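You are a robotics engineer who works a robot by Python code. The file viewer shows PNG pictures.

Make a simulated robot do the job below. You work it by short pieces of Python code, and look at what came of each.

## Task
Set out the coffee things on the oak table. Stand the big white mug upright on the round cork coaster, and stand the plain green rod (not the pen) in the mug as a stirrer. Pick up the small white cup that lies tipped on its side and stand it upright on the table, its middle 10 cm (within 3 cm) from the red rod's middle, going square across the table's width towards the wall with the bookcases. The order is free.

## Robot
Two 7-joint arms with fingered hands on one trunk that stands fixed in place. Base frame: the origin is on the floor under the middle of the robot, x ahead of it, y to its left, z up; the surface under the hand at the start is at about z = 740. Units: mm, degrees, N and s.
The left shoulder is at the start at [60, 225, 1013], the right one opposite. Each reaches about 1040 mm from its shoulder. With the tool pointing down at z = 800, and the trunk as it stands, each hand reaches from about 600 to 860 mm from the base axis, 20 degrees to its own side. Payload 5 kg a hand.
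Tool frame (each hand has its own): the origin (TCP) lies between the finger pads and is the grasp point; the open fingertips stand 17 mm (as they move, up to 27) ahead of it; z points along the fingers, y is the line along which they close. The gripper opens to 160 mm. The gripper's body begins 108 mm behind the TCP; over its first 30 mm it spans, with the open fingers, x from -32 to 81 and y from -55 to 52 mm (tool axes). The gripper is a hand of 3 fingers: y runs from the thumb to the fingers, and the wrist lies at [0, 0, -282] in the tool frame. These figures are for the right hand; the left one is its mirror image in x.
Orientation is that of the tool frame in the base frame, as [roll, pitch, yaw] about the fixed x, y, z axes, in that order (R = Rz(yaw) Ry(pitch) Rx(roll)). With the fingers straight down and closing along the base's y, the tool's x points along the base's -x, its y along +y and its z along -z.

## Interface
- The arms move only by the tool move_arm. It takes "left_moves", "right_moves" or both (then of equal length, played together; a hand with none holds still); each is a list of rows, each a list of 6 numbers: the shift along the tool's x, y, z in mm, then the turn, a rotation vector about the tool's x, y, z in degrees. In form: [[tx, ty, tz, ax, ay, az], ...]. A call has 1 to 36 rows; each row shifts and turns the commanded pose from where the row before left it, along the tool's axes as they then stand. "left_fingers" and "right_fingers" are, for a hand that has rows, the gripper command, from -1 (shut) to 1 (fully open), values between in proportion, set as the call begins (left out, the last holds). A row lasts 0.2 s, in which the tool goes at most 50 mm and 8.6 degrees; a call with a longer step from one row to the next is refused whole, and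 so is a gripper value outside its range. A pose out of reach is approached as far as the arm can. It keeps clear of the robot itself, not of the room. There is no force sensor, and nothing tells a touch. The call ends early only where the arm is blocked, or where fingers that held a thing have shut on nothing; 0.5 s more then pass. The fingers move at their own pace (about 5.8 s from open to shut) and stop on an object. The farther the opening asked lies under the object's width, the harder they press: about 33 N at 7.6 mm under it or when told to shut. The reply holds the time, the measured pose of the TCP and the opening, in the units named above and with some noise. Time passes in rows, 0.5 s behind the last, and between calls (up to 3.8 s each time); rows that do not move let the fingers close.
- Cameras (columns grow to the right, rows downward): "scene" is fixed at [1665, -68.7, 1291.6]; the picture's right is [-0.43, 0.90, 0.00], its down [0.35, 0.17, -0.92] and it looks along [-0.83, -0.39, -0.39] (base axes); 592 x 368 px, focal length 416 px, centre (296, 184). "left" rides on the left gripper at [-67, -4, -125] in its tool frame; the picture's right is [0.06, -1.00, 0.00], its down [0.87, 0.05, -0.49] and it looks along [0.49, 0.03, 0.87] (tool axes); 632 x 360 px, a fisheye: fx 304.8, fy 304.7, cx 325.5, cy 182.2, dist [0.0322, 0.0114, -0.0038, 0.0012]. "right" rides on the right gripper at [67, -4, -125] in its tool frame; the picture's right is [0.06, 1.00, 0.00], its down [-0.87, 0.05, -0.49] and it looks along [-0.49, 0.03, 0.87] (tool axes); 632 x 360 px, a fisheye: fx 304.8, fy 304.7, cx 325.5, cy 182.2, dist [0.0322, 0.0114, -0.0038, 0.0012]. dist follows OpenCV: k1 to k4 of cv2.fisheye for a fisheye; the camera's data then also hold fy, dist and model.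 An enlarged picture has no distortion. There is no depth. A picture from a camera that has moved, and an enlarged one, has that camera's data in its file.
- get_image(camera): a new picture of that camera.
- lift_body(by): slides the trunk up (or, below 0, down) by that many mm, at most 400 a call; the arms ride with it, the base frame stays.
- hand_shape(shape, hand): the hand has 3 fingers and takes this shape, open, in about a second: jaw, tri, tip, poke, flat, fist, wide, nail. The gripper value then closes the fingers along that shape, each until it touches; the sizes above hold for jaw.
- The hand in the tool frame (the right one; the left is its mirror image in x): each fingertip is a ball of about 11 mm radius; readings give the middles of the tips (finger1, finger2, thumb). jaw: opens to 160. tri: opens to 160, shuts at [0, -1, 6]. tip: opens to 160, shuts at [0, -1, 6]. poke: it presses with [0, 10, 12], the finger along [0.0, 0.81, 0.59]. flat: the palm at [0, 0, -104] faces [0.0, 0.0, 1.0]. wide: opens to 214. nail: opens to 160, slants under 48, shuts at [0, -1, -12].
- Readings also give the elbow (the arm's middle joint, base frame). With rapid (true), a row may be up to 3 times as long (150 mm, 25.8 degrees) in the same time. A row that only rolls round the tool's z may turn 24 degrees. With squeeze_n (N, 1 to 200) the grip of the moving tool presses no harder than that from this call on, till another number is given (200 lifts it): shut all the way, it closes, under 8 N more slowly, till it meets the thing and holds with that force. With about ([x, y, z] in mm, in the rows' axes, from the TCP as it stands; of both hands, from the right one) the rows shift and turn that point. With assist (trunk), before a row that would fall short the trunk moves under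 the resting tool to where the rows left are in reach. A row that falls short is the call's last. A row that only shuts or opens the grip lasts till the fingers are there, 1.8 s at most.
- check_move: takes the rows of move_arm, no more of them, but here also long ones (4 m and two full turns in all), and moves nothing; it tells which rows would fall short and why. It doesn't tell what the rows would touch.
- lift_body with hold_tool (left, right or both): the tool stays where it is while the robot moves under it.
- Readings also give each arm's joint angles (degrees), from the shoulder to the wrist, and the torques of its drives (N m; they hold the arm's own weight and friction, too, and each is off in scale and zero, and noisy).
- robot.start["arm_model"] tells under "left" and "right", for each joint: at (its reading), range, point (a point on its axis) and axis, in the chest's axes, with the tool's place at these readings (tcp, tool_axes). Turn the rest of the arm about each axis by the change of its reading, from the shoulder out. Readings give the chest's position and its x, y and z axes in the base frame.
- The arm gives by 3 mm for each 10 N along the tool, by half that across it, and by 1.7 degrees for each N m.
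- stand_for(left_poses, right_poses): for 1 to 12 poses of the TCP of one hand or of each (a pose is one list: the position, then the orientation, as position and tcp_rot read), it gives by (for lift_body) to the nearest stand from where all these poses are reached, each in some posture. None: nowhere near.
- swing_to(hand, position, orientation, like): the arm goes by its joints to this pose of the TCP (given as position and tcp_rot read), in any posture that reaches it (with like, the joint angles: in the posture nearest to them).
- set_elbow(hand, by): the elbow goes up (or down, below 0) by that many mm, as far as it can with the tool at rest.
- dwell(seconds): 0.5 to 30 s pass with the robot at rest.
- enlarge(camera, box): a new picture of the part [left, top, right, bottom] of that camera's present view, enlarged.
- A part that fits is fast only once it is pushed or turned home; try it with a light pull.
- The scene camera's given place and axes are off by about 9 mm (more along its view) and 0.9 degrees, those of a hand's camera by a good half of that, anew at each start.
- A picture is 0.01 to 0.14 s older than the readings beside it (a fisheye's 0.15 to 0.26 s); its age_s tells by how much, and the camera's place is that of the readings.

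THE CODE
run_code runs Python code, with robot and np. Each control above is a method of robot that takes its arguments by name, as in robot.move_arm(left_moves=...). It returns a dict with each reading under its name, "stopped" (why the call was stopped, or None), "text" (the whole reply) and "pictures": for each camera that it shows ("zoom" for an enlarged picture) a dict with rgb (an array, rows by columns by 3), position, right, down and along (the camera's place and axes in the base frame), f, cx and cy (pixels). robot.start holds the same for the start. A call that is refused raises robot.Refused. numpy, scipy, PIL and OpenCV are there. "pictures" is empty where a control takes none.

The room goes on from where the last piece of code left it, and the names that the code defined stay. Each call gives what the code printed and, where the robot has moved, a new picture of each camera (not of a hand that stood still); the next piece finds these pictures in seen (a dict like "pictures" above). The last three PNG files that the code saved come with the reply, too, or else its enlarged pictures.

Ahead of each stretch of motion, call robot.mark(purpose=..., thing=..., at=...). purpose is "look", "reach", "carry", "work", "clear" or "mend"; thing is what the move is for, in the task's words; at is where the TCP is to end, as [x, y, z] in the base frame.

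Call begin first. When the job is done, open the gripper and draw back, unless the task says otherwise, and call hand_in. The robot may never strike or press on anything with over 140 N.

Request:
begin()

```text
The code runs in /workdir/runs/start0.
t: 0.0
left_position: [529.6, -58.8, 1077.1]
left_tcp_rot: [180.0, 0.0, 180.0]
left_gripper_width: 159.6
left_shape: jaw
left_fingertips: [[-14.8, 91.3, 6.0], [15.0, 91.1, 5.8], [0.0, -91.4, 4.8]]
left_joint angles: [-43.7, 34.8, -7.0, 74.7, -42.8, 100.2, 99.3]
left_joint torques: [-5.25, -19.84, 2.9, -8.5, -0.18, -0.11, 0.07]
left_elbow: [252.9, 163.3, 1363.8]
right_position: [317.3, -425.9, 1119.5]
right_tcp_rot: [179.9, 0.0, -180.0]
right_gripper_width: 160.2
right_shape: jaw
right_fingertips: [[14.5, 90.1, 6.7], [-14.6, 89.2, 6.8], [0.0, -92.6, 5.5]]
right_joint angles: [22.9, -18.5, 7.2, 108.0, -48.9, 102.4, -137.2]
right_joint torques: [-1.66, -9.15, 3.63, -13.68, -0.12, 0.07, 0.09]
right_elbow: [-19.9, -323.1, 1395.9]
trunk travel left (down, up): [-401.0, 189.0]
chest position: [0.7, 0.3, 1013.0]
chest axes: [[1.0, 0.0004, 0.0], [-0.0004, 1.0, 0.0001], [0.0, -0.0001, 1.0]]
at 0 s; pictures: scene, right, left
```

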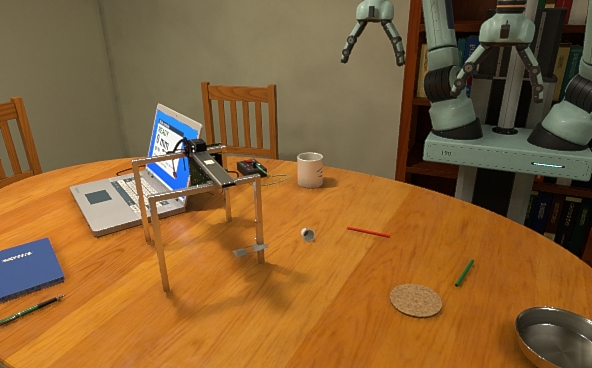

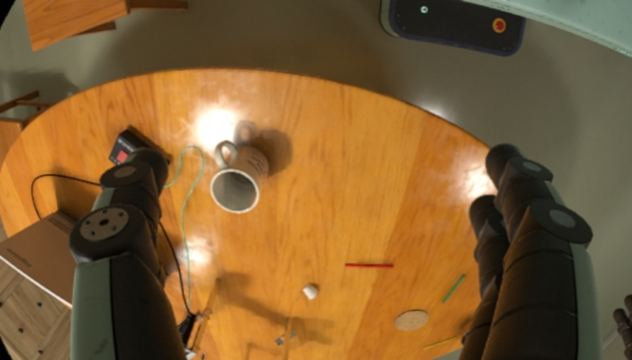

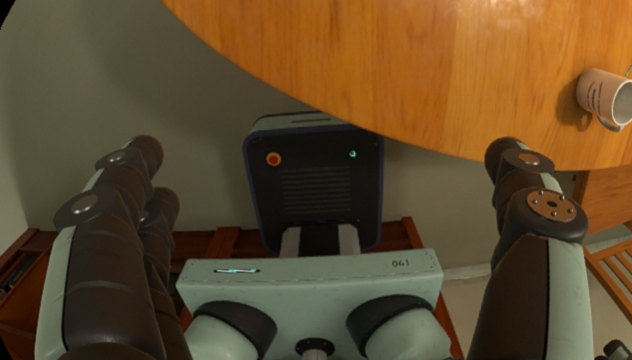

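```python
import json
from PIL import Image
S=robot.start
print(S.keys())
for k,p in S['pictures'].items():
    print(k,{a:(np.round(b,4).tolist() if a!='rgb' and not isinstance(b,str) else (b if isinstance(b,str) else b.shape)) for a,b in p.items()})
print(S['arm_model'])
def save(p,name,scale=1):
    im=Image.fromarray(np.asarray(p['rgb']).astype(np.uint8))
    if scale!=1: im=im.resize((int(im.width*scale),int(im.height*scale)),Image.LANCZOS)
    im.save(name)
z1=robot.enlarge(camera='scene',box=[270,135,370,197])['pictures']['zoom']; save(z1,'z1.png')
z2=robot.enlarge(camera='scene',box=[285,205,395,265])['pictures']['zoom']; save(z2,'z2.png')
z3=robot.enlarge(camera='scene',box=[380,250,500,325])['pictures']['zoom']; save(z3,'z3.png')
print({a:b for a,b in z1.items() if a!='rgb'}, z1['rgb'].shape)
```

```text
dict_keys(['stopped', 'text', 't', 'left_position', 'left_tcp_rot', 'left_gripper_width', 'left_shape', 'left_fingertips', 'left_joint angles', 'left_joint torques', 'left_elbow', 'right_position', 'right_tcp_rot', 'right_gripper_width', 'right_shape', 'right_fingertips', 'right_joint angles', 'right_joint torques', 'right_elbow', 'trunk travel left (down, up)', 'chest position', 'chest axes', 'pictures', 'arm_model'])
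scene {'position': [1665.0, -68.7, 1291.6], 'right': [-0.4268, 0.9043, 0.0], 'down': [0.3539, 0.167, -0.9202], 'along': [-0.8322, -0.3928, -0.3914], 'f': 415.9, 'cx': 296.0, 'cy': 184.0, 'age_s': 0.069, 'rgb': (368, 592, 3)}
right {'position': [251.1, -431.7, 1242.4], 'right': [-0.0628, 0.998, 0.0006], 'down': [0.8697, 0.0544, 0.4906], 'along': [0.4896, 0.0314, -0.8714], 'f': 304.8, 'cx': 325.5, 'cy': 182.2, 'fy': 304.7, 'dist': [0.0322, 0.0114, -0.0038, 0.0012], 'model': 'fisheye', 'age_s': 0.194, 'rgb': (360, 632, 3)}
left {'position': [596.0, -61.7, 1200.3], 'right': [-0.0614, -0.9981, -0.0013], 'down': [-0.8687, 0.0528, 0.4926], 'along': [-0.4915, 0.0314, -0.8703], 'f': 304.8, 'cx': 325.5, 'cy': 182.2, 'fy': 304.7, 'dist': [0.0322, 0.0114, -0.0038, 0.0012], 'model': 'fisheye', 'age_s': 0.216, 'rgb': (360, 632, 3)}
{'left': {'at': [-43.71, 34.82, -7.02, 74.68, -42.76, 100.21, 99.33], 'range': [[-129.0, 129.0], [-84.0, 118.0], [-147.0, 147.0], [2.0, 147.0], [-164.0, 164.0], [-164.0, 164.0], [-172.0, 172.0]], 'point': [[60.0, 166.3, -160.4], [60.0, 224.9, 0.1], [109.7, 214.2, 109.3], [252.0, 164.2, 349.8], [346.3, 95.0, 374.4], [528.6, -59.0, 346.2], [528.6, -59.0, 276.2]], 'axis': [[0.0, 0.343, 0.9394], [0.691, 0.6791, -0.2479], [-0.4128, 0.0891, -0.9065], [0.6132, 0.763, -0.2043], [-0.7586, 0.641, 0.117], [0.1399, 0.8546, 0.5001], [-0.0001, 0.0001, 1.0]], 'slides': [False, False, False, False, False, False, False], 'tcp': [528.6, -59.0, 64.5], 'tool_axes': [[-1.0, -0.0004, -0.0001], [-0.0004, 1.0, -0.0001], [0.0001, -0.0001, -1.0]]}, 'right': {'at': [22.92, -18.53, 7.21, 108.02, -48.93, 102.42, -137.18], 'range': [[-129.0, 129.0], [-84.0, 118.0], [-147.0, 147.0], [2.0, 147.0], [-164.0, 164.0], [-164.0, 164.0], [-172.0, 172.0]], 'point': [[60.0, -166.2, -160.3], [60.0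, -224.7, 0.1], [24.7, -249.9, 112.6], [-22.0, -321.9, 383.1], [86.8, -363.5, 410.1], [317.7, -426.4, 388.8], [317.7, -426.5, 318.8]], 'axis': [[0.0, 0.3428, -0.9394], [0.3895, 0.8652, 0.3158], [-0.2927, -0.2088, 0.9331], [0.2767, 0.9156, 0.2917], [0.961, -0.2622, -0.0887], [0.635, 0.5888, -0.5002], [0.0001, -0.0002, -1.0]], 'slides': [False, False, False, False, False, False, False], 'tcp': [317.8, -426.5, 107.1], 'tool_axes': [[-1.0, -0.0005, -0.0001], [-0.0005, 1.0, -0.0002], [0.0001, -0.0002, -1.0]]}}
{'position': array([1665. ,  -68.7, 1291.6]), 'right': array([-0.4268,  0.9043,  0.    ]), 'down': array([ 0.3539,  0.167 , -0.9202]), 'along': array([-0.8322, -0.3928, -0.3914]), 'f': 2462.4, 'cx': 153.9, 'cy': 290.6, 'age_s': 0.069} (368, 592, 3)
at 0 s; pictures: z1.png, z2.png, z3.png
```

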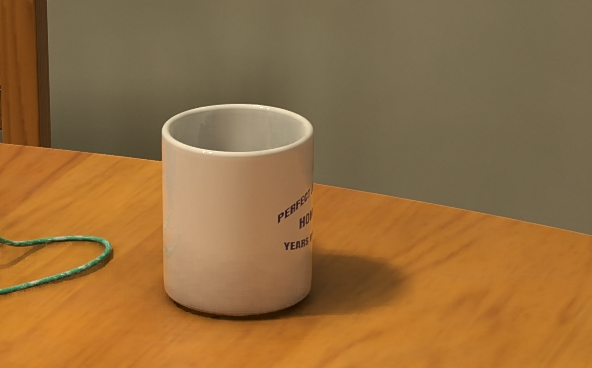

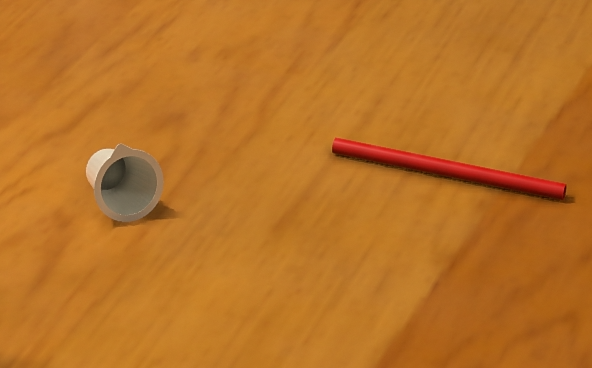

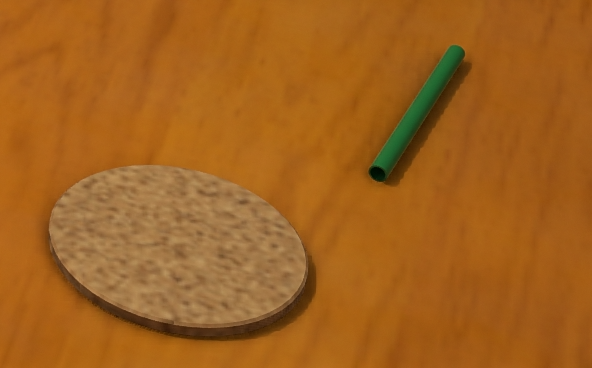

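```python
import cv2
from scipy.spatial.transform import Rotation as Rot
def ray(p,u,v):
    if p.get('model')=='fisheye':
        K=np.array([[p['f'],0,p['cx']],[0,p['fy'],p['cy']],[0,0,1.]])
        x,y=cv2.fisheye.undistortPoints(np.array([[[u,v]]],float),K,np.array(p['dist'],float))[0,0]
    else:
        x,y=(u-p['cx'])/p['f'],(v-p['cy'])/p.get('fy',p['f'])
    d=x*np.array(p['right'])+y*np.array(p['down'])+np.array(p['along'])
    return np.array(p['position'],float),d/np.linalg.norm(d)
def onz(p,u,v,z=740):
    o,d=ray(p,u,v); return o+d*(z-o[2])/d[2]
def proj(p,P):
    P=np.atleast_2d(np.array(P,float))-np.array(p['position'])
    c=np.stack([P@np.array(p['right']),P@np.array(p['down']),P@np.array(p['along'])],1)
    if p.get('model')=='fisheye':
        r=np.hypot(c[:,0],c[:,1]); th=np.arctan2(r,c[:,2]); k=p['dist']
        td=th*(1+k[0]*th**2+k[1]*th**4+k[2]*th**6+k[3]*th**8)
        return np.stack([p['cx']+p['f']*td*c[:,0]/r,p['cy']+p['fy']*td*c[:,1]/r],1)
    return np.stack([p['cx']+p['f']*c[:,0]/c[:,2],p['cy']+p.get('fy',p['f'])*c[:,1]/c[:,2]],1)
def tri(*obs):
    A=np.zeros((3,3));b=np.zeros(3);rs=[]
    for p,u,v in obs:
        o,d=ray(p,u,v);M=np.eye(3)-np.outer(d,d);A+=M;b+=M@o;rs.append((M,o))
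    X=np.linalg.solve(A,b)
    return X,[round(float(np.linalg.norm(M@(X-o))),1) for M,o in rs]
def zoom(cam,box,name):
    z=robot.enlarge(camera=cam,box=[int(b) for b in box])['pictures']['zoom']; save(z,name); return z
np.set_printoptions(precision=1,suppress=True)
r1=zoom('right',[170,125,310,220],'r1.png')
r2=zoom('right',[285,245,405,313],'r2.png')
r3=zoom('right',[375,265,495,345],'r3.png')
for r in (r1,r2,r3): print({a:b for a,b in r.items() if a!='rgb'}, r['rgb'].shape)
```

```text
{'position': array([ 251.1, -431.7, 1242.4]), 'right': array([-0.1,  1. ,  0. ]), 'down': array([0.9, 0.1, 0.5]), 'along': array([ 0.5,  0. , -0.9]), 'f': 1240.9, 'cx': 695.0, 'cy': 359.6, 'age_s': 0.194} (632, 632, 3)
{'position': array([ 251.1, -431.7, 1242.4]), 'right': array([-0.1,  1. ,  0. ]), 'down': array([0.9, 0.1, 0.5]), 'along': array([ 0.5,  0. , -0.9]), 'f': 1490.6, 'cx': 211.0, 'cy': -186.3, 'age_s': 0.194} (632, 632, 3)
{'position': array([ 251.1, -431.7, 1242.4]), 'right': array([-0.1,  1. ,  0. ]), 'down': array([0.9, 0.1, 0.5]), 'along': array([ 0.5,  0. , -0.9]), 'f': 1237.6, 'cx': -207.5, 'cy': -260.9, 'age_s': 0.194} (632, 632, 3)
at 0 s; pictures: r1.png, r2.png, r3.png
```

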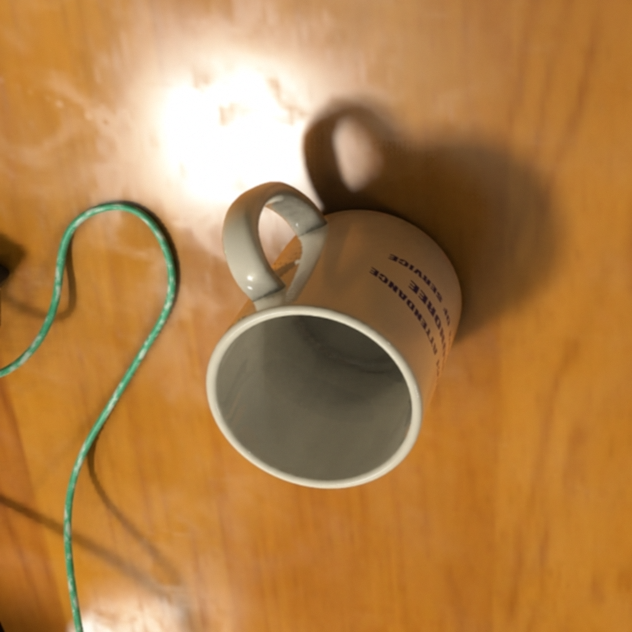

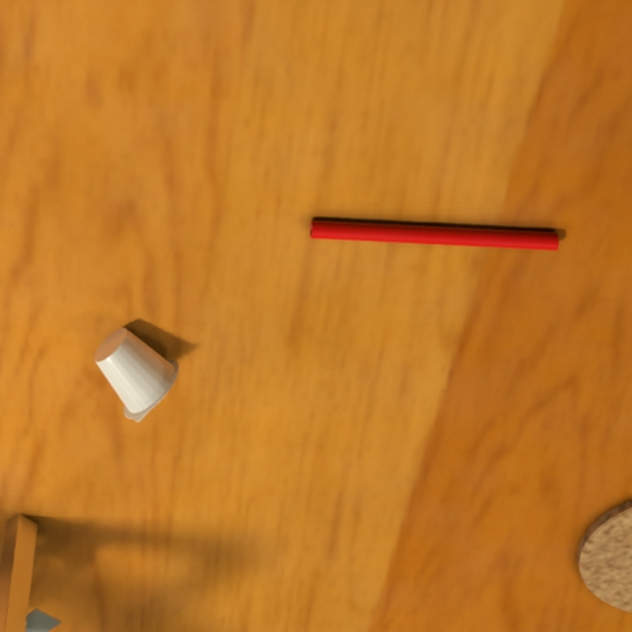

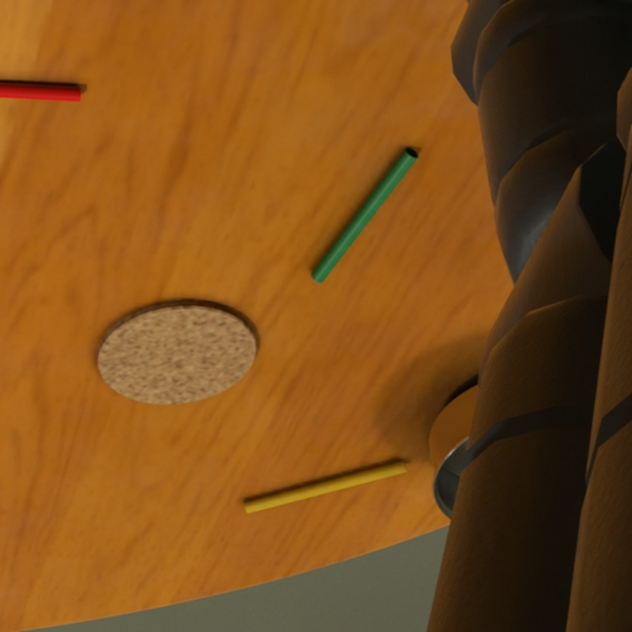

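```python
print('red A',tri((z2,335,146),(r2,312,229)), onz(z2,335,146,744), onz(r2,312,229,744))
print('red B',tri((z2,564,191),(r2,558,241)), onz(z2,564,191,744), onz(r2,558,241,744))
print('green near robot',tri((z3,457,52),(r3,412,153)),onz(z3,457,52,744),onz(r3,412,153,744))
print('green far',tri((z3,377,173),(r3,317,277)),onz(z3,377,173,744),onz(r3,317,277,744))
print('coaster',tri((z3,179,246),(r3,178,355)),onz(z3,179,246,745),onz(r3,178,355,745))
print('mug rim',tri((z1,238,129),(r1,314,397)))
print('cup mouth',tri((z2,129,185),(r2,153,390)))
print('cup bottom',tri((z2,105,169),(r2,111,345)))
# orthographic top views
def ortho(p,x0,x1,y0,y1,s,z=740):
    xs=np.arange(x1,x0,-s); ys=np.arange(y1,y0,-s)
    X,Y=np.meshgrid(xs,ys,indexing='ij')
    P=np.stack([X.ravel(),Y.ravel(),np.full(X.size,z)],1)
    uv=proj(p,P).astype(np.float32)
    front=((P-np.array(p['position']))@np.array(p['along']))>0
    uv[~front]=-10
    return cv2.remap(np.asarray(p['rgb']).astype(np.uint8),uv[:,0].reshape(X.shape),uv[:,1].reshape(X.shape),cv2.INTER_LINEAR)
P0=S['pictures']
for k in P0:
    im=ortho(P0[k],0,1700,-1500,600,2.5).copy()
    for x in range(0,1700,200): cv2.line(im,(0,int((1700-x)/2.5)),(840,int((1700-x)/2.5)),(255,255,255),1); cv2.putText(im,str(x),(2,int((1700-x)/2.5)-2),0,.4,(0,255,255))
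    for y in range(-1400,600,200): cv2.line(im,(int((600-y)/2.5),0),(int((600-y)/2.5),680),(255,255,255),1); cv2.putText(im,str(y),(int((600-y)/2.5),12),0,.4,(0,255,255))
    Image.fromarray(im).save(f'o_{k}.png')
```

```text
red A (array([ 734.3, -357.1,  755. ]), [1.2, 1.2]) [ 715.3 -364.3  744. ] [ 744.7 -354.2  744. ]
red B (array([ 732.6, -245.9,  756.7]), [0.1, 0.1]) [ 710.5 -250.   744. ] [ 745.2 -241.2  744. ]
green near robot (array([765.5, -50.7, 757.6]), [3.7, 3.7]) [738.9 -46.9 744. ] [779.1 -44.6 744. ]
green far (array([874.1, -74.3, 755.6]), [3.2, 3.2]) [854.6 -71.5 744. ] [888.2 -69.6 744. ]
coaster (array([ 955.1, -141.3,  753.5]), [2.3, 2.3]) [ 942.7 -140.3  745. ] [ 967.3 -138.7  745. ]
mug rim (array([ 500.5, -562.9,  846.9]), [5.0, 5.0])
cup mouth (array([ 830.7, -424.3,  766.3]), [2.2, 2.2])
cup bottom (array([ 810.3, -445.3,  759. ]), [2.6, 2.6])
at 0 s; pictures: o_scene.png, o_right.png, o_left.png
```

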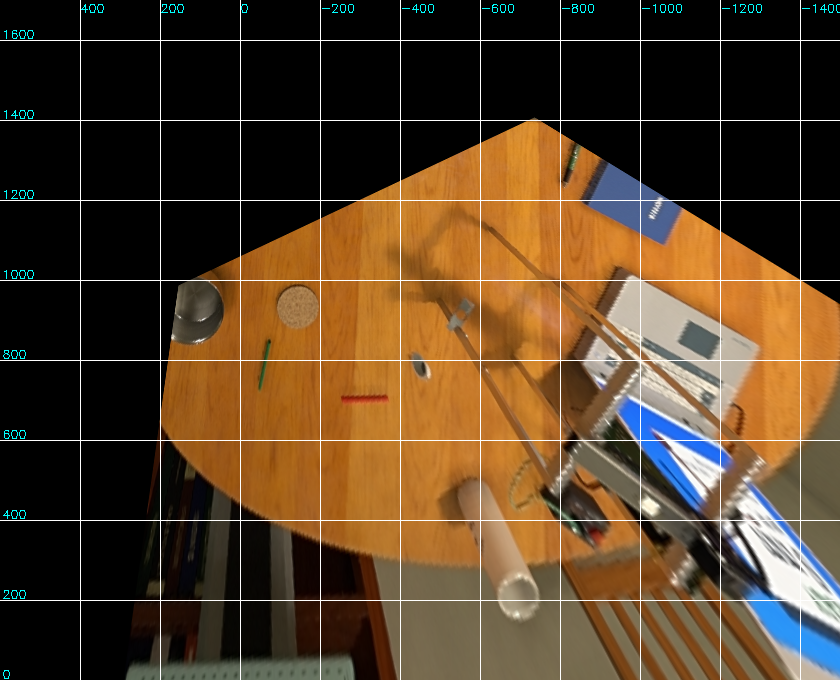

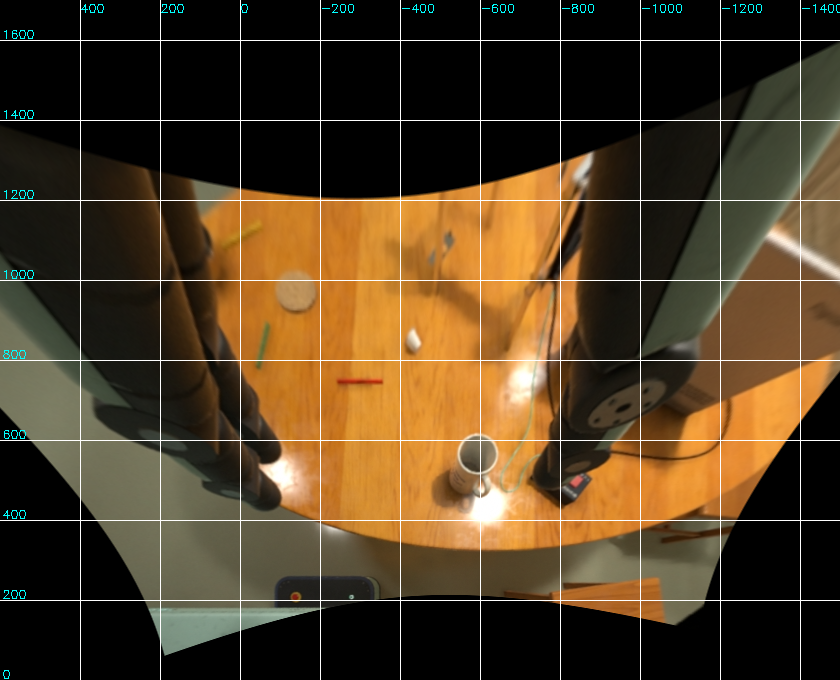

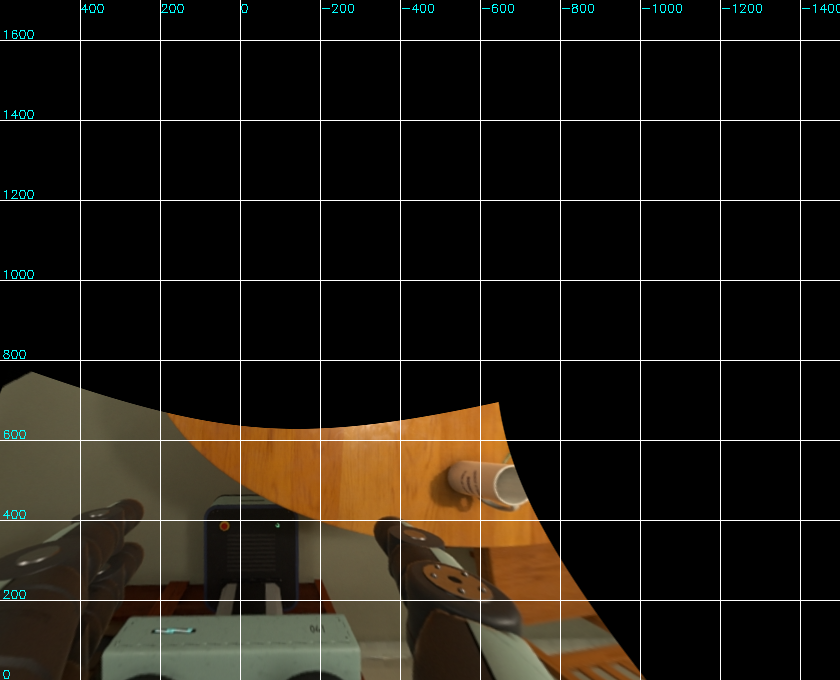

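```python
h1=zoom('scene',[315,0,435,75],'h1.png')
h2=zoom('scene',[410,0,592,113],'h2.png')
c1=zoom('scene',[284,219,332,249],'c1.png')
print(c1['f'],c1['cx'],c1['cy'])
```

```text
5102.2 148.8 -429.3
at 0 s; pictures: h1.png, h2.png, c1.png
```

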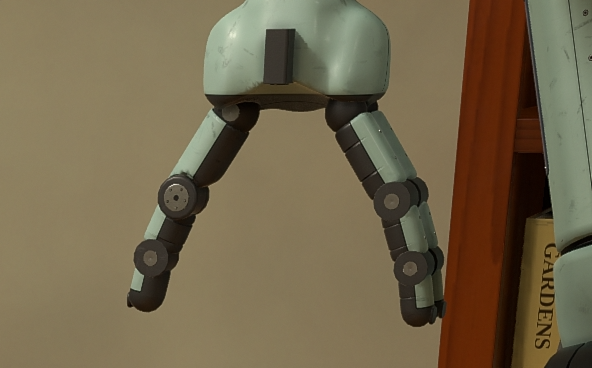

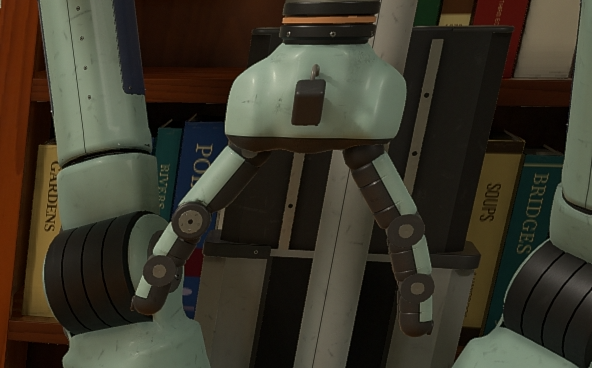

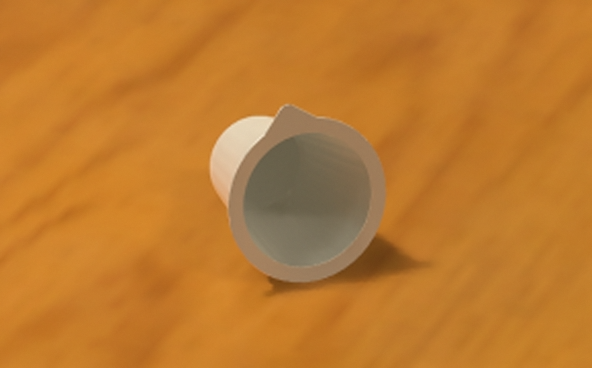

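```python
def Rof(rpy): return Rot.from_euler('xyz',rpy,degrees=True).as_matrix()
def pose(r,h): return np.array(r[h+'_position'],float),Rof(r[h+'_tcp_rot'])
def tips(r,h):
    p,R=pose(r,h); return p+np.array(r[h+'_fingertips'])@R.T
def ball(p,C,rad,n=48):
    d=np.array(C)-np.array(p['position']);D=np.linalg.norm(d);d/=D
    a=np.cross(d,[0.3,0.1,1]);a/=np.linalg.norm(a);b=np.cross(d,a)
    t=np.linspace(0,2*np.pi,n);rr=rad*np.sqrt(1-(rad/D)**2)
    return np.array(C)-d*rad**2/D+rr*(np.outer(np.cos(t),a)+np.outer(np.sin(t),b))
def circ(C,n,rad,k=72):
    n=np.array(n,float);n/=np.linalg.norm(n);a=np.cross(n,[0.31,0.77,0.2]);a/=np.linalg.norm(a);b=np.cross(n,a)
    t=np.linspace(0,2*np.pi,k);return np.array(C)+rad*(np.outer(np.cos(t),a)+np.outer(np.sin(t),b))
def draw(p,curves,name,scale=1,gain=1,crop=None):
    im=np.clip(255*(np.asarray(p['rgb'])/255.)**(1/gain),0,255).astype(np.uint8)
    im=cv2.resize(im,None,fx=scale,fy=scale,interpolation=cv2.INTER_CUBIC)
    for c in curves:
        uv=proj(p,c)*scale
        cv2.polylines(im,[np.round(uv*16).astype(np.int32)],False,(0,255,255),1,cv2.LINE_AA,4)
    if crop: im=im[int(crop[1]*scale):int(crop[3]*scale),int(crop[0]*scale):int(crop[2]*scale)]
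    if name: Image.fromarray(im).save(name)
    return im
a=draw(h1,[ball(h1,t,11) for t in tips(S,'right')],None,1.5,1.5)
b=draw(h2,[ball(h2,t,11) for t in tips(S,'left')],None,1.5,1.5)
Image.fromarray(np.vstack([a,b])).save('a.png')
a=draw(P0['right'],[ball(P0['right'],t,11) for t in tips(S,'right')],None,2,1.6)
b=draw(P0['left'],[ball(P0['left'],t,11) for t in tips(S,'left')],None,2,1.6)
Image.fromarray(np.vstack([a,b])).save('b.png')
c2=zoom('right',[291,272,331,312],'c2.png')
```

```text
at 0 s; pictures: a.png, b.png, c2.png
```

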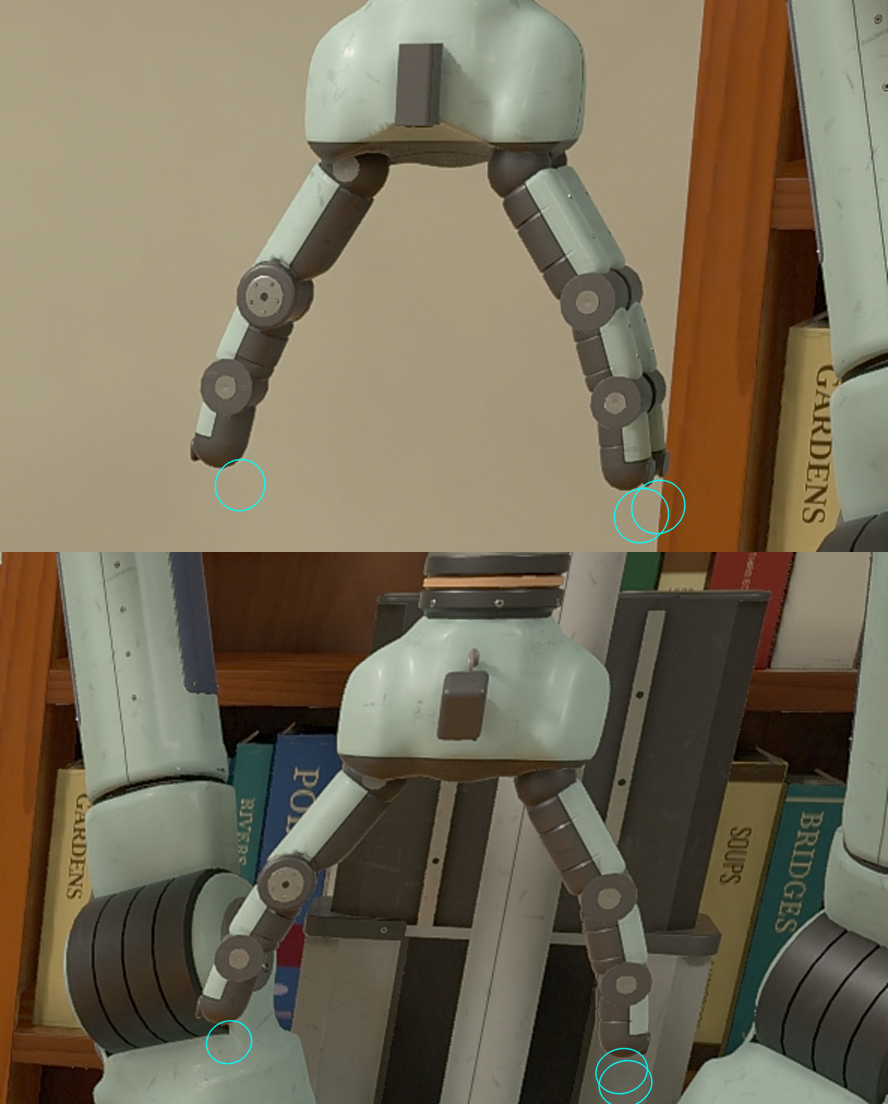

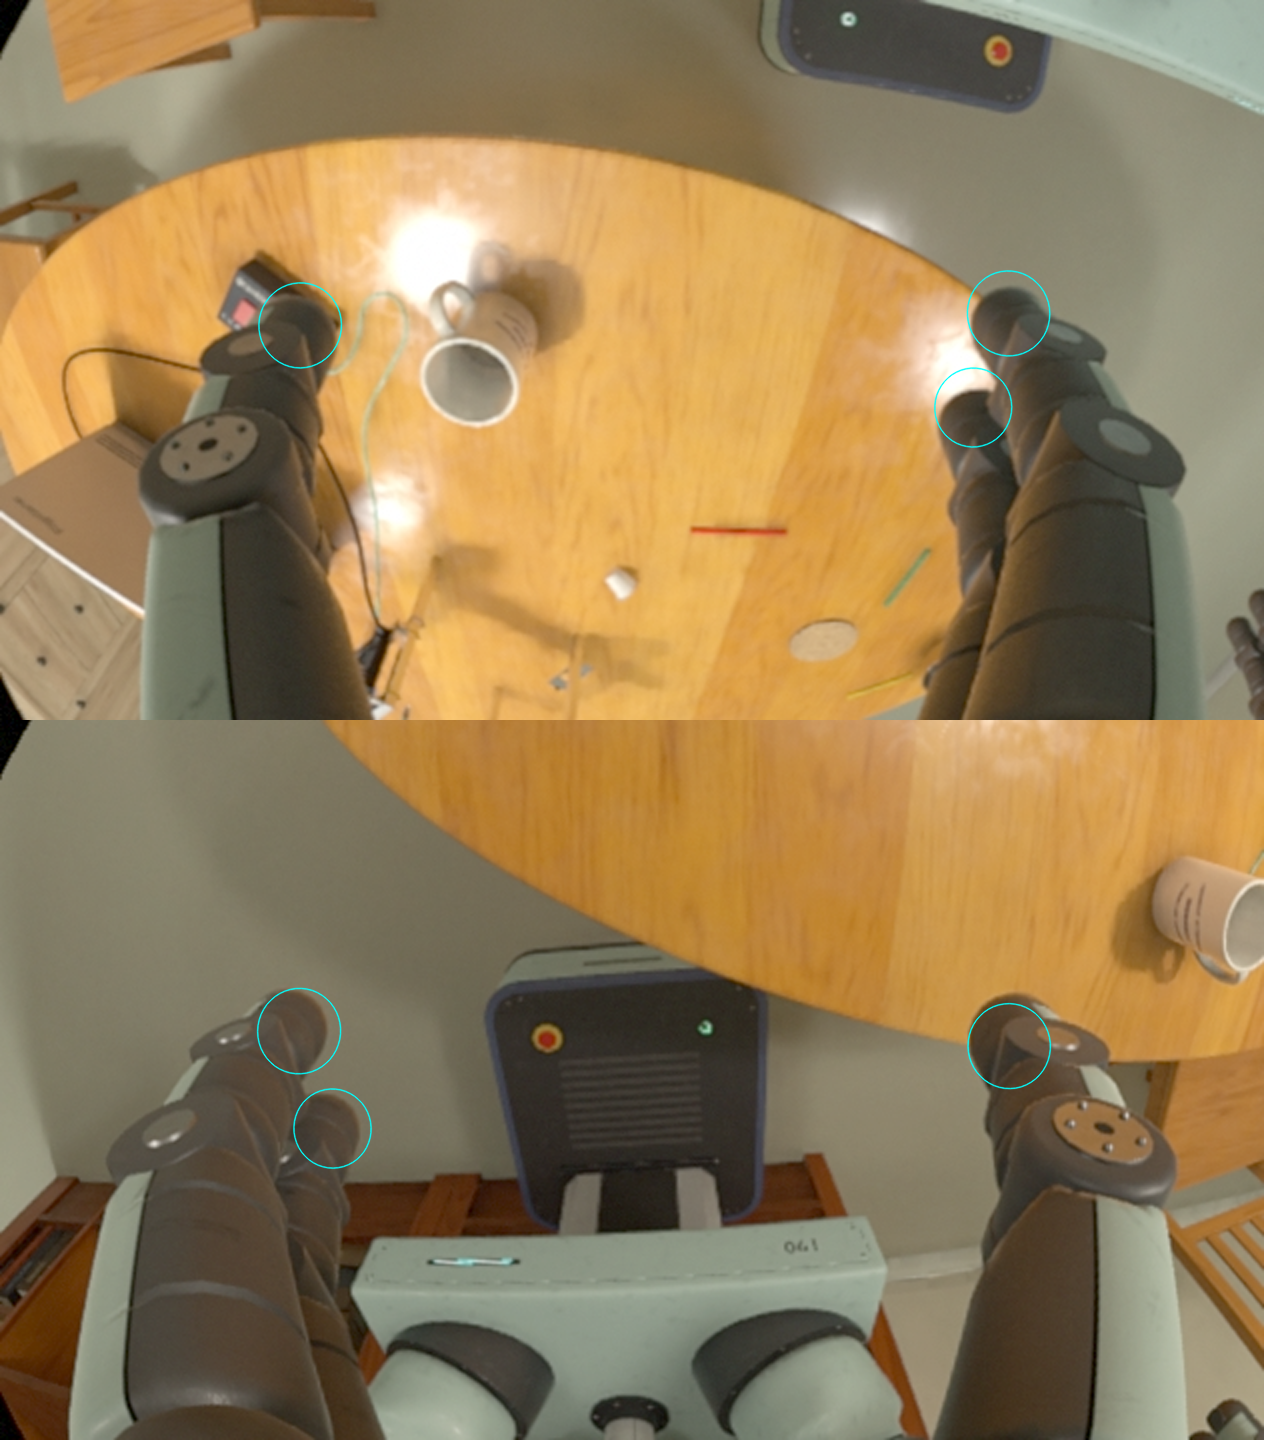

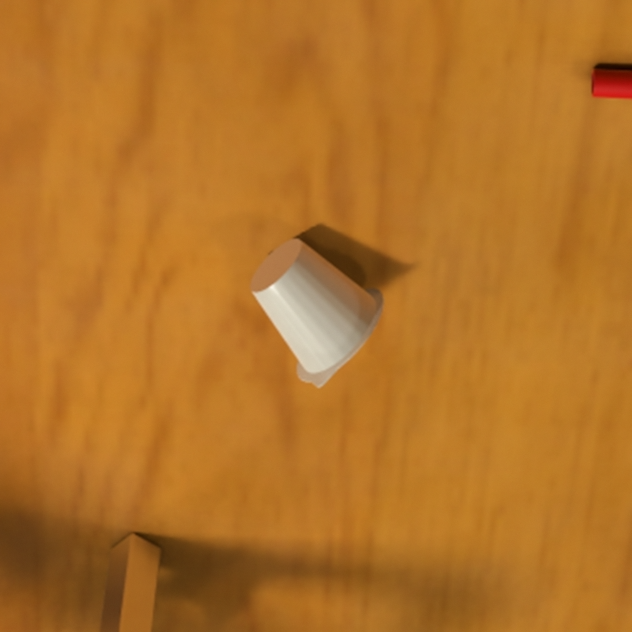

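```python
f1=zoom('right',[115,130,185,200],'t.png'); f2=zoom('right',[450,130,550,230],'t.png')
f3=zoom('left',[110,125,210,225],'t.png'); f4=zoom('left',[470,125,540,195],'t.png')
l1=zoom('left',[560,60,632,132],'t.png')
import os; os.remove('t.png')
Image.fromarray(np.hstack([draw(f,[ball(f,t,11) for t in tips(S,'right')],None,1,1.8) for f in (f1,f2)])).save('a.png')
Image.fromarray(np.hstack([draw(f,[ball(f,t,11) for t in tips(S,'left')],None,1,1.8) for f in (f3,f4)])).save('b.png')
save(l1,'l1.png')
g=[robot.get_image(camera='scene') for i in range(3)]
print(g[0].keys()); print(g[0]['text'])
```

```text
dict_keys(['stopped', 'text', 'taken', 'pictures'])
taken
at 0 s; pictures: a.png, b.png, l1.png
```

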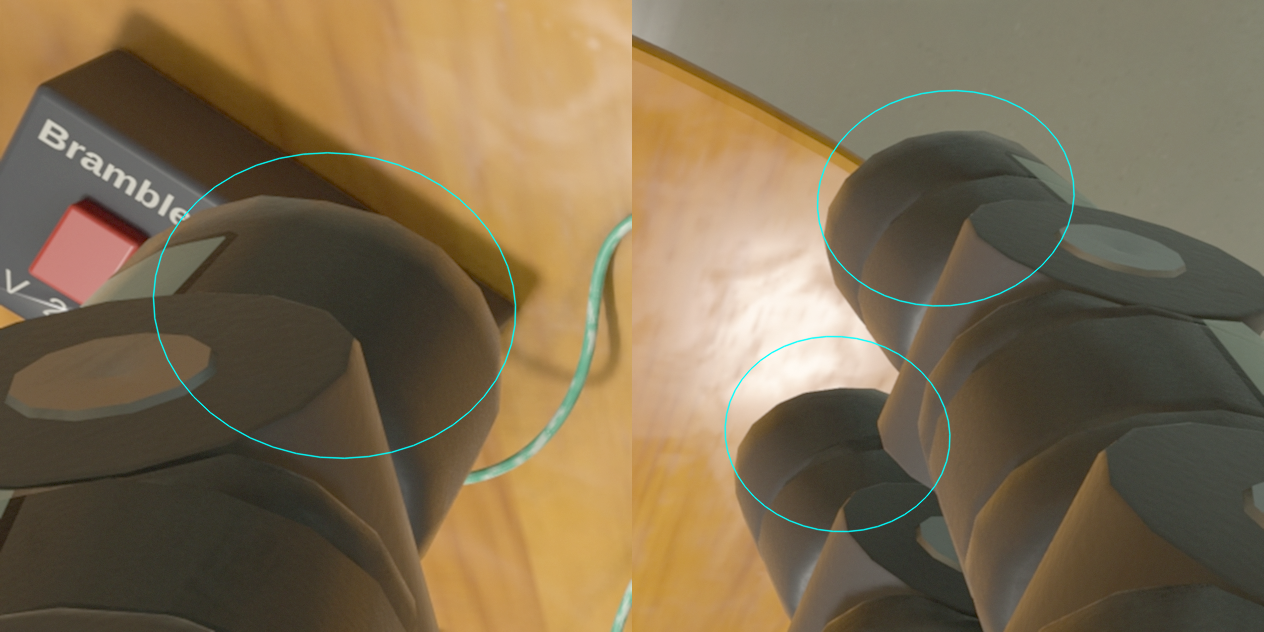

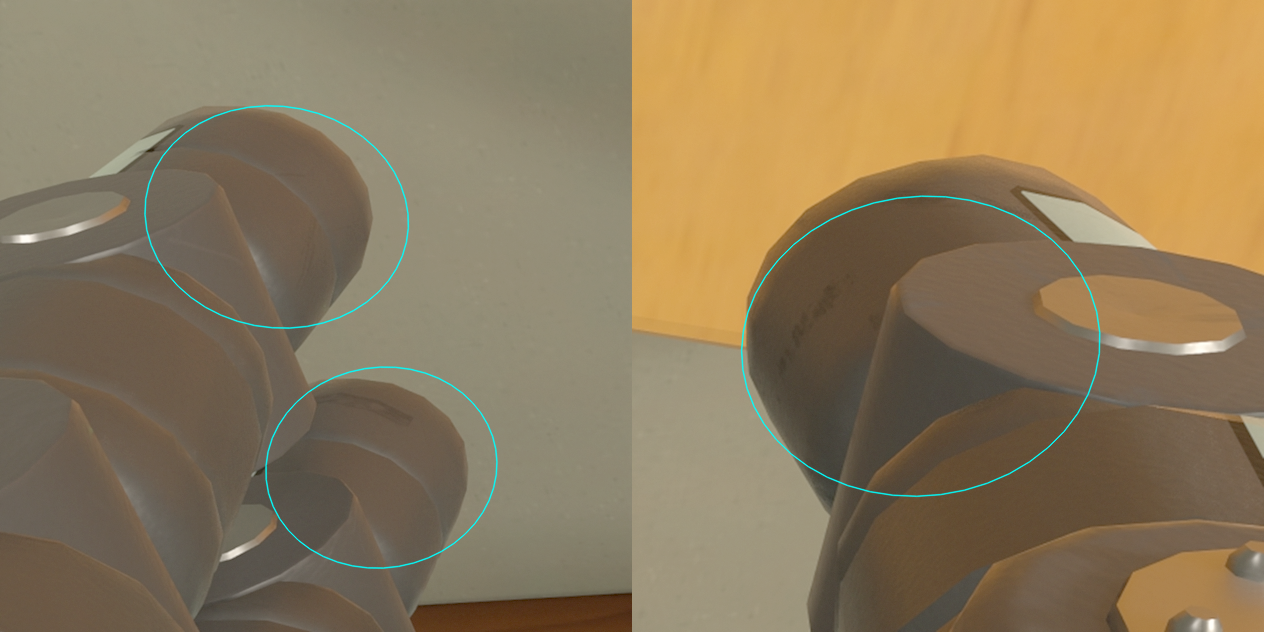

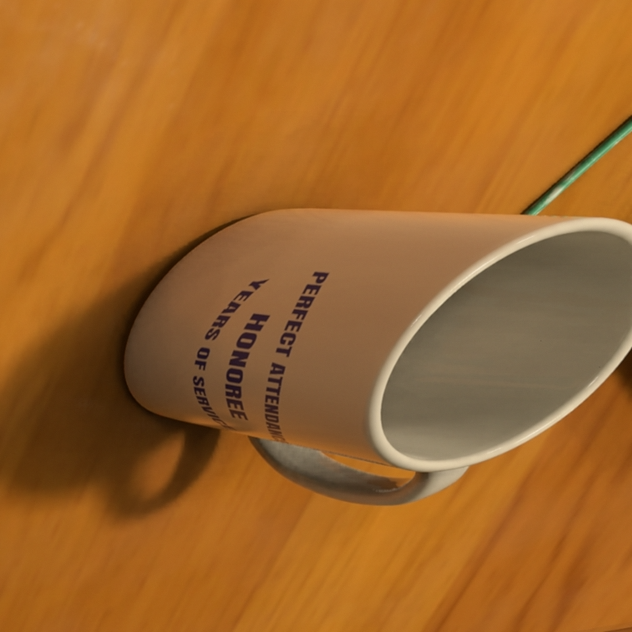

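```python
from scipy.optimize import least_squares
CAL={k:np.zeros(6) for k in ('scene','right','left')}
def cor(p,cam,cal=None):
    c=(cal or CAL)[cam]
    A=np.stack([p['right'],p['down'],p['along']],1).astype(float)
    q=dict(p); q['position']=np.array(p['position'],float)+A@c[:3]
    B=A@Rot.from_rotvec(np.radians(c[3:])).as_matrix()
    q['right'],q['down'],q['along']=B.T
    return q
def dray(p,uv,X):
    o,d=ray(p,*uv);v=X-o;return v-d*(v@d)
def dcirc(p,uvs,C,n,r):
    pts=circ(C,n,r,181); out=[]
    for uv in uvs:
        o,d=ray(p,*uv); v=pts-o; w=v-np.outer(v@d,d)
        a,b=w[:-1],w[1:]; e=b-a; t=np.clip(-(a*e).sum(1)/((e*e).sum(1)+1e-12),0,1); q=a+e*t[:,None]
        i=np.argmin((q*q).sum(1)); cc=(C-o)-d*((C-o)@d)
        out.append(np.linalg.norm(q[i])*np.sign(q[i]@(q[i]-cc)))
    return np.array(out)
TR,TL=tips(S,'right'),tips(S,'left')
sil=[('right',f1,TR[2],11.6,[(320,199),(385,216),(440,250),(480,298),(499,345)]),
     ('right',f2,TR[0],10.5,[(320,131),(275,137),(230,163),(205,190),(193,230)]),
     ('right',f2,TR[1],10.5,[(215,388),(175,393),(130,418),(110,442),(103,475)]),
     ('left',f3,TL[0],10.5,[(262,109),(305,123),(345,155),(366,187),(372,218)]),
     ('left',f3,TL[1],10.5,[(355,379),(395,384),(435,405),(460,435),(467,470)]),
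     ('left',f4,TL[2],11.6,[(290,161),(230,177),(175,208),(135,250),(116,300)])]
sctips=[(h1,(146.7,294),TR[2]),(h1,(418,309.5),TR[1]),(h2,(150,299),TL[2]),(h2,(414.7,321.3),TL[0])]
ptsobs={'redA':[('scene',z2,(335,146)),('right',r2,(312,229))],
 'redB':[('scene',z2,(564,191)),('right',r2,(557,241))],
 'grN':[('scene',z3,(457,52)),('right',r3,(412,153))],
 'grF':[('scene',z3,(377,173)),('right',r3,(317,277))],
 'estop':[('right',P0['right'],(499.5,25)),('left',P0['left'],(273.7,159.5))],
 'led':[('right',P0['right'],(424.3,9.5)),('left',P0['left'],(353,154))]}
rim=[('scene',z1,[(162,129),(314,128),(238,103.5),(200,107),(280,108)]),
     ('right',r1,[(206,385),(423,408),(300,306),(330,488),(240,322),(390,471),(240,455),(385,338)]),
     ('left',l1,[(368,420),(430,471),(600,217),(540,432),(450,282),(600,385),(385,360),(520,238)])]
coa=[('scene',z3,[(49,228),(307,265),(150,165),(210,327),(90,177),(260,200),(280,307),(100,296)]),
     ('right',r3,[(98,362),(256,346),(165,404),(187,305),(225,387),(120,394),(125,323),(235,316)])]
names=list(ptsobs)
x0=np.r_[np.zeros(18),740,np.concatenate([tri(*[(p,*uv) for c,p,uv in ptsobs[n]])[0] for n in names]),500,-563,840,41,955,-141,50,5]
def res(x):
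    cal={'scene':x[:6],'right':x[6:12],'left':x[12:18]};zt=x[18];X=dict(zip(names,x[19:37].reshape(-1,3)));m=x[37:41];c=x[41:45]
    r=[x[:3]/np.array([5,5,9]),x[3:6]/.55,x[6:9]/3,x[9:12]/.33,x[12:15]/3,x[15:18]/.33,[(zt-740)/5,(c[3]-5.5)/1]]
    for cam,p,C,rad,uvs in sil:
        q=cor(p,cam,cal); r.append([(np.linalg.norm(dray(q,uv,C))-rad)/1.0 for uv in uvs])
    for p,uv,C in sctips: r.append(dray(cor(p,'scene',cal),uv,C)/1.2)
    for n in names:
        for cam,p,uv in ptsobs[n]: r.append(dray(cor(p,cam,cal),uv,X[n])/(3 if n in('estop','led') else .8))
        if n[:2] in('re','gr'): r.append([(X[n][2]-zt-4)/.5])
    for cam,p,uvs in rim: r.append(dcirc(cor(p,cam,cal),uvs,m[:3],[0,0,1],m[3])/1.2)
    for cam,p,uvs in coa: r.append(dcirc(cor(p,cam,cal),uvs,np.r_[c[:2],zt+c[3]],[0,0,1],c[2])/1.2)
    return np.concatenate(r)
sol=least_squares(res,x0,x_scale='jac',diff_step=None);x=sol.x
sd=np.sqrt(np.diag(np.linalg.inv(sol.jac.T@sol.jac)))
np.set_printoptions(precision=2,suppress=True,linewidth=160)
print(sol.cost,len(sol.fun)); print(x[:18].reshape(3,6)); print(sd[:18].reshape(3,6)); print('table',x[18],sd[18])
for n,X,s in zip(names,x[19:37].reshape(-1,3),sd[19:37].reshape(-1,3)): print(n,X,s)
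print('mug',x[37:41],sd[37:41],'coaster',x[41:],sd[41:])
CAL={'scene':x[:6].copy(),'right':x[6:12].copy(),'left':x[12:18].copy()}; xs0=x.copy()
```

```text
12.147102158706952 139
[[-0.91  7.38  7.43 -0.31  0.17  0.91]
 [ 1.16 -4.55  1.96 -0.1  -0.17 -0.1 ]
 [ 0.64  0.43  3.12  0.02  0.16  0.48]]
[[3.89 3.62 3.19 0.15 0.16 0.16]
 [0.69 0.58 0.85 0.17 0.14 0.16]
 [0.77 0.71 0.85 0.23 0.16 0.14]]
table 738.8180118329568 1.4642062008899148
redA [ 741.26 -355.42  742.64] [1.99 1.36 1.45]
redB [ 740.63 -243.6   742.87] [2.08 1.31 1.45]
grN [773.44 -47.57 742.96] [2.36 1.39 1.48]
grF [882.38 -72.26 742.89] [2.57 1.53 1.54]
estop [166.07 139.31 258.98] [ 4.53  5.43 12.  ]
led [ 167.7  -131.9   259.68] [ 4.24  3.15 11.19]
mug [ 504.06 -561.44  833.92   40.94] [1.28 1.11 1.22 0.35] coaster [ 962.74 -141.53   49.78    5.12] [2.6  1.64 0.41 0.63]
at 0 s; pictures: none, as the robot has not moved
```

```python
C1,C2=cor(c1,'scene'),cor(c2,'right')
def cupm(x):
    az,el=np.radians(x[3:5]);c=np.array([np.cos(az)*np.cos(el),np.sin(az)*np.cos(el),np.sin(el)])
    return x[:3],x[:3]+c*x[5],c
def rc(x):
    B,M,c=cupm(x);rb,rf,ri=x[6:9]
    return np.r_[dcirc(C1,[(229,207),(386,190),(303,282),(335,119),(370,143),(365,250),(247,258),(245,155),(335,274)],M,c,rf),
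      dcirc(C1,[(243,203),(371,193),(303,267),(314,132),(355,243),(260,153)],M,c,ri),
      dcirc(C1,[(210,165),(222,132),(258,116),(240,119)],B,c,rb),
      dcirc(C2,[(251,287),(296,238),(302,247),(283,275),(258,292),(270,255)],B,c,rb),
      dcirc(C2,[(382,300),(375,290),(375,326),(355,353),(335,370),(297,372),(304,381)],M,c,rf),
      (B[2]-rb*np.cos(np.radians(x[4]))-(M[2]-rf*np.cos(np.radians(x[4]))))*2]
s=least_squares(rc,[818,-443,748,40,13,30,9,16,13]);print(s.x,s.cost);B,M,c=cupm(s.x);print(B,M,c, B[2]-s.x[6]*np.cos(np.radians(s.x[4])))
cup0=s.x.copy()
cv_=[circ(B,c,s.x[6]),circ(M,c,s.x[7]),circ(M,c,s.x[8])]
a=draw(C1,cv_,None,2,1,[150,50,450,350]);b=draw(C2,cv_,None,2,1,[170,160,470,460])
Image.fromarray(np.hstack([a,b])).save('a.png')
R1=cor(r1,'right');L1=cor(l1,'left')
for z in (820,): print('handle top root',onz(R1,268,297,z),onz(R1,245,262,822))
print('handle low root',onz(R1,312,230,760))
SC=cor(P0['scene'],'scene');RC=cor(P0['right'],'right')
for n,uv in dict(leg1=(261,263),leg2=(166,291),leg3=(148,240),leg4=(229,221),bowl=(560,350)).items(): print(n,onz(SC,*uv,739))
print(onz(C2,136,540,739))
q1=zoom('scene',[120,125,300,237],'q1.png');q2=zoom('scene',[140,190,320,302],'q2.png')
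```

```text
[ 815.72 -444.25  748.52   44.31   13.37   29.67   10.15   17.09   14.15] 1.2423181155614604
[ 815.72 -444.25  748.52] [ 836.38 -424.08  755.38] [0.7  0.68 0.23] 738.6542727797066
handle top root [ 467.55 -579.42  820.  ] [ 452.47 -585.66  822.  ]
handle low root [ 466.23 -579.    760.  ]
leg1 [ 969.09 -486.95  739.  ]
leg2 [1137.69 -618.27  739.  ]
leg3 [ 994.51 -799.79  739.  ]
leg4 [ 827.35 -666.34  739.  ]
bowl [992.11 103.99 739.  ]
[ 960.83 -486.77  739.  ]
at 0 s; pictures: a.png, q1.png, q2.png
```

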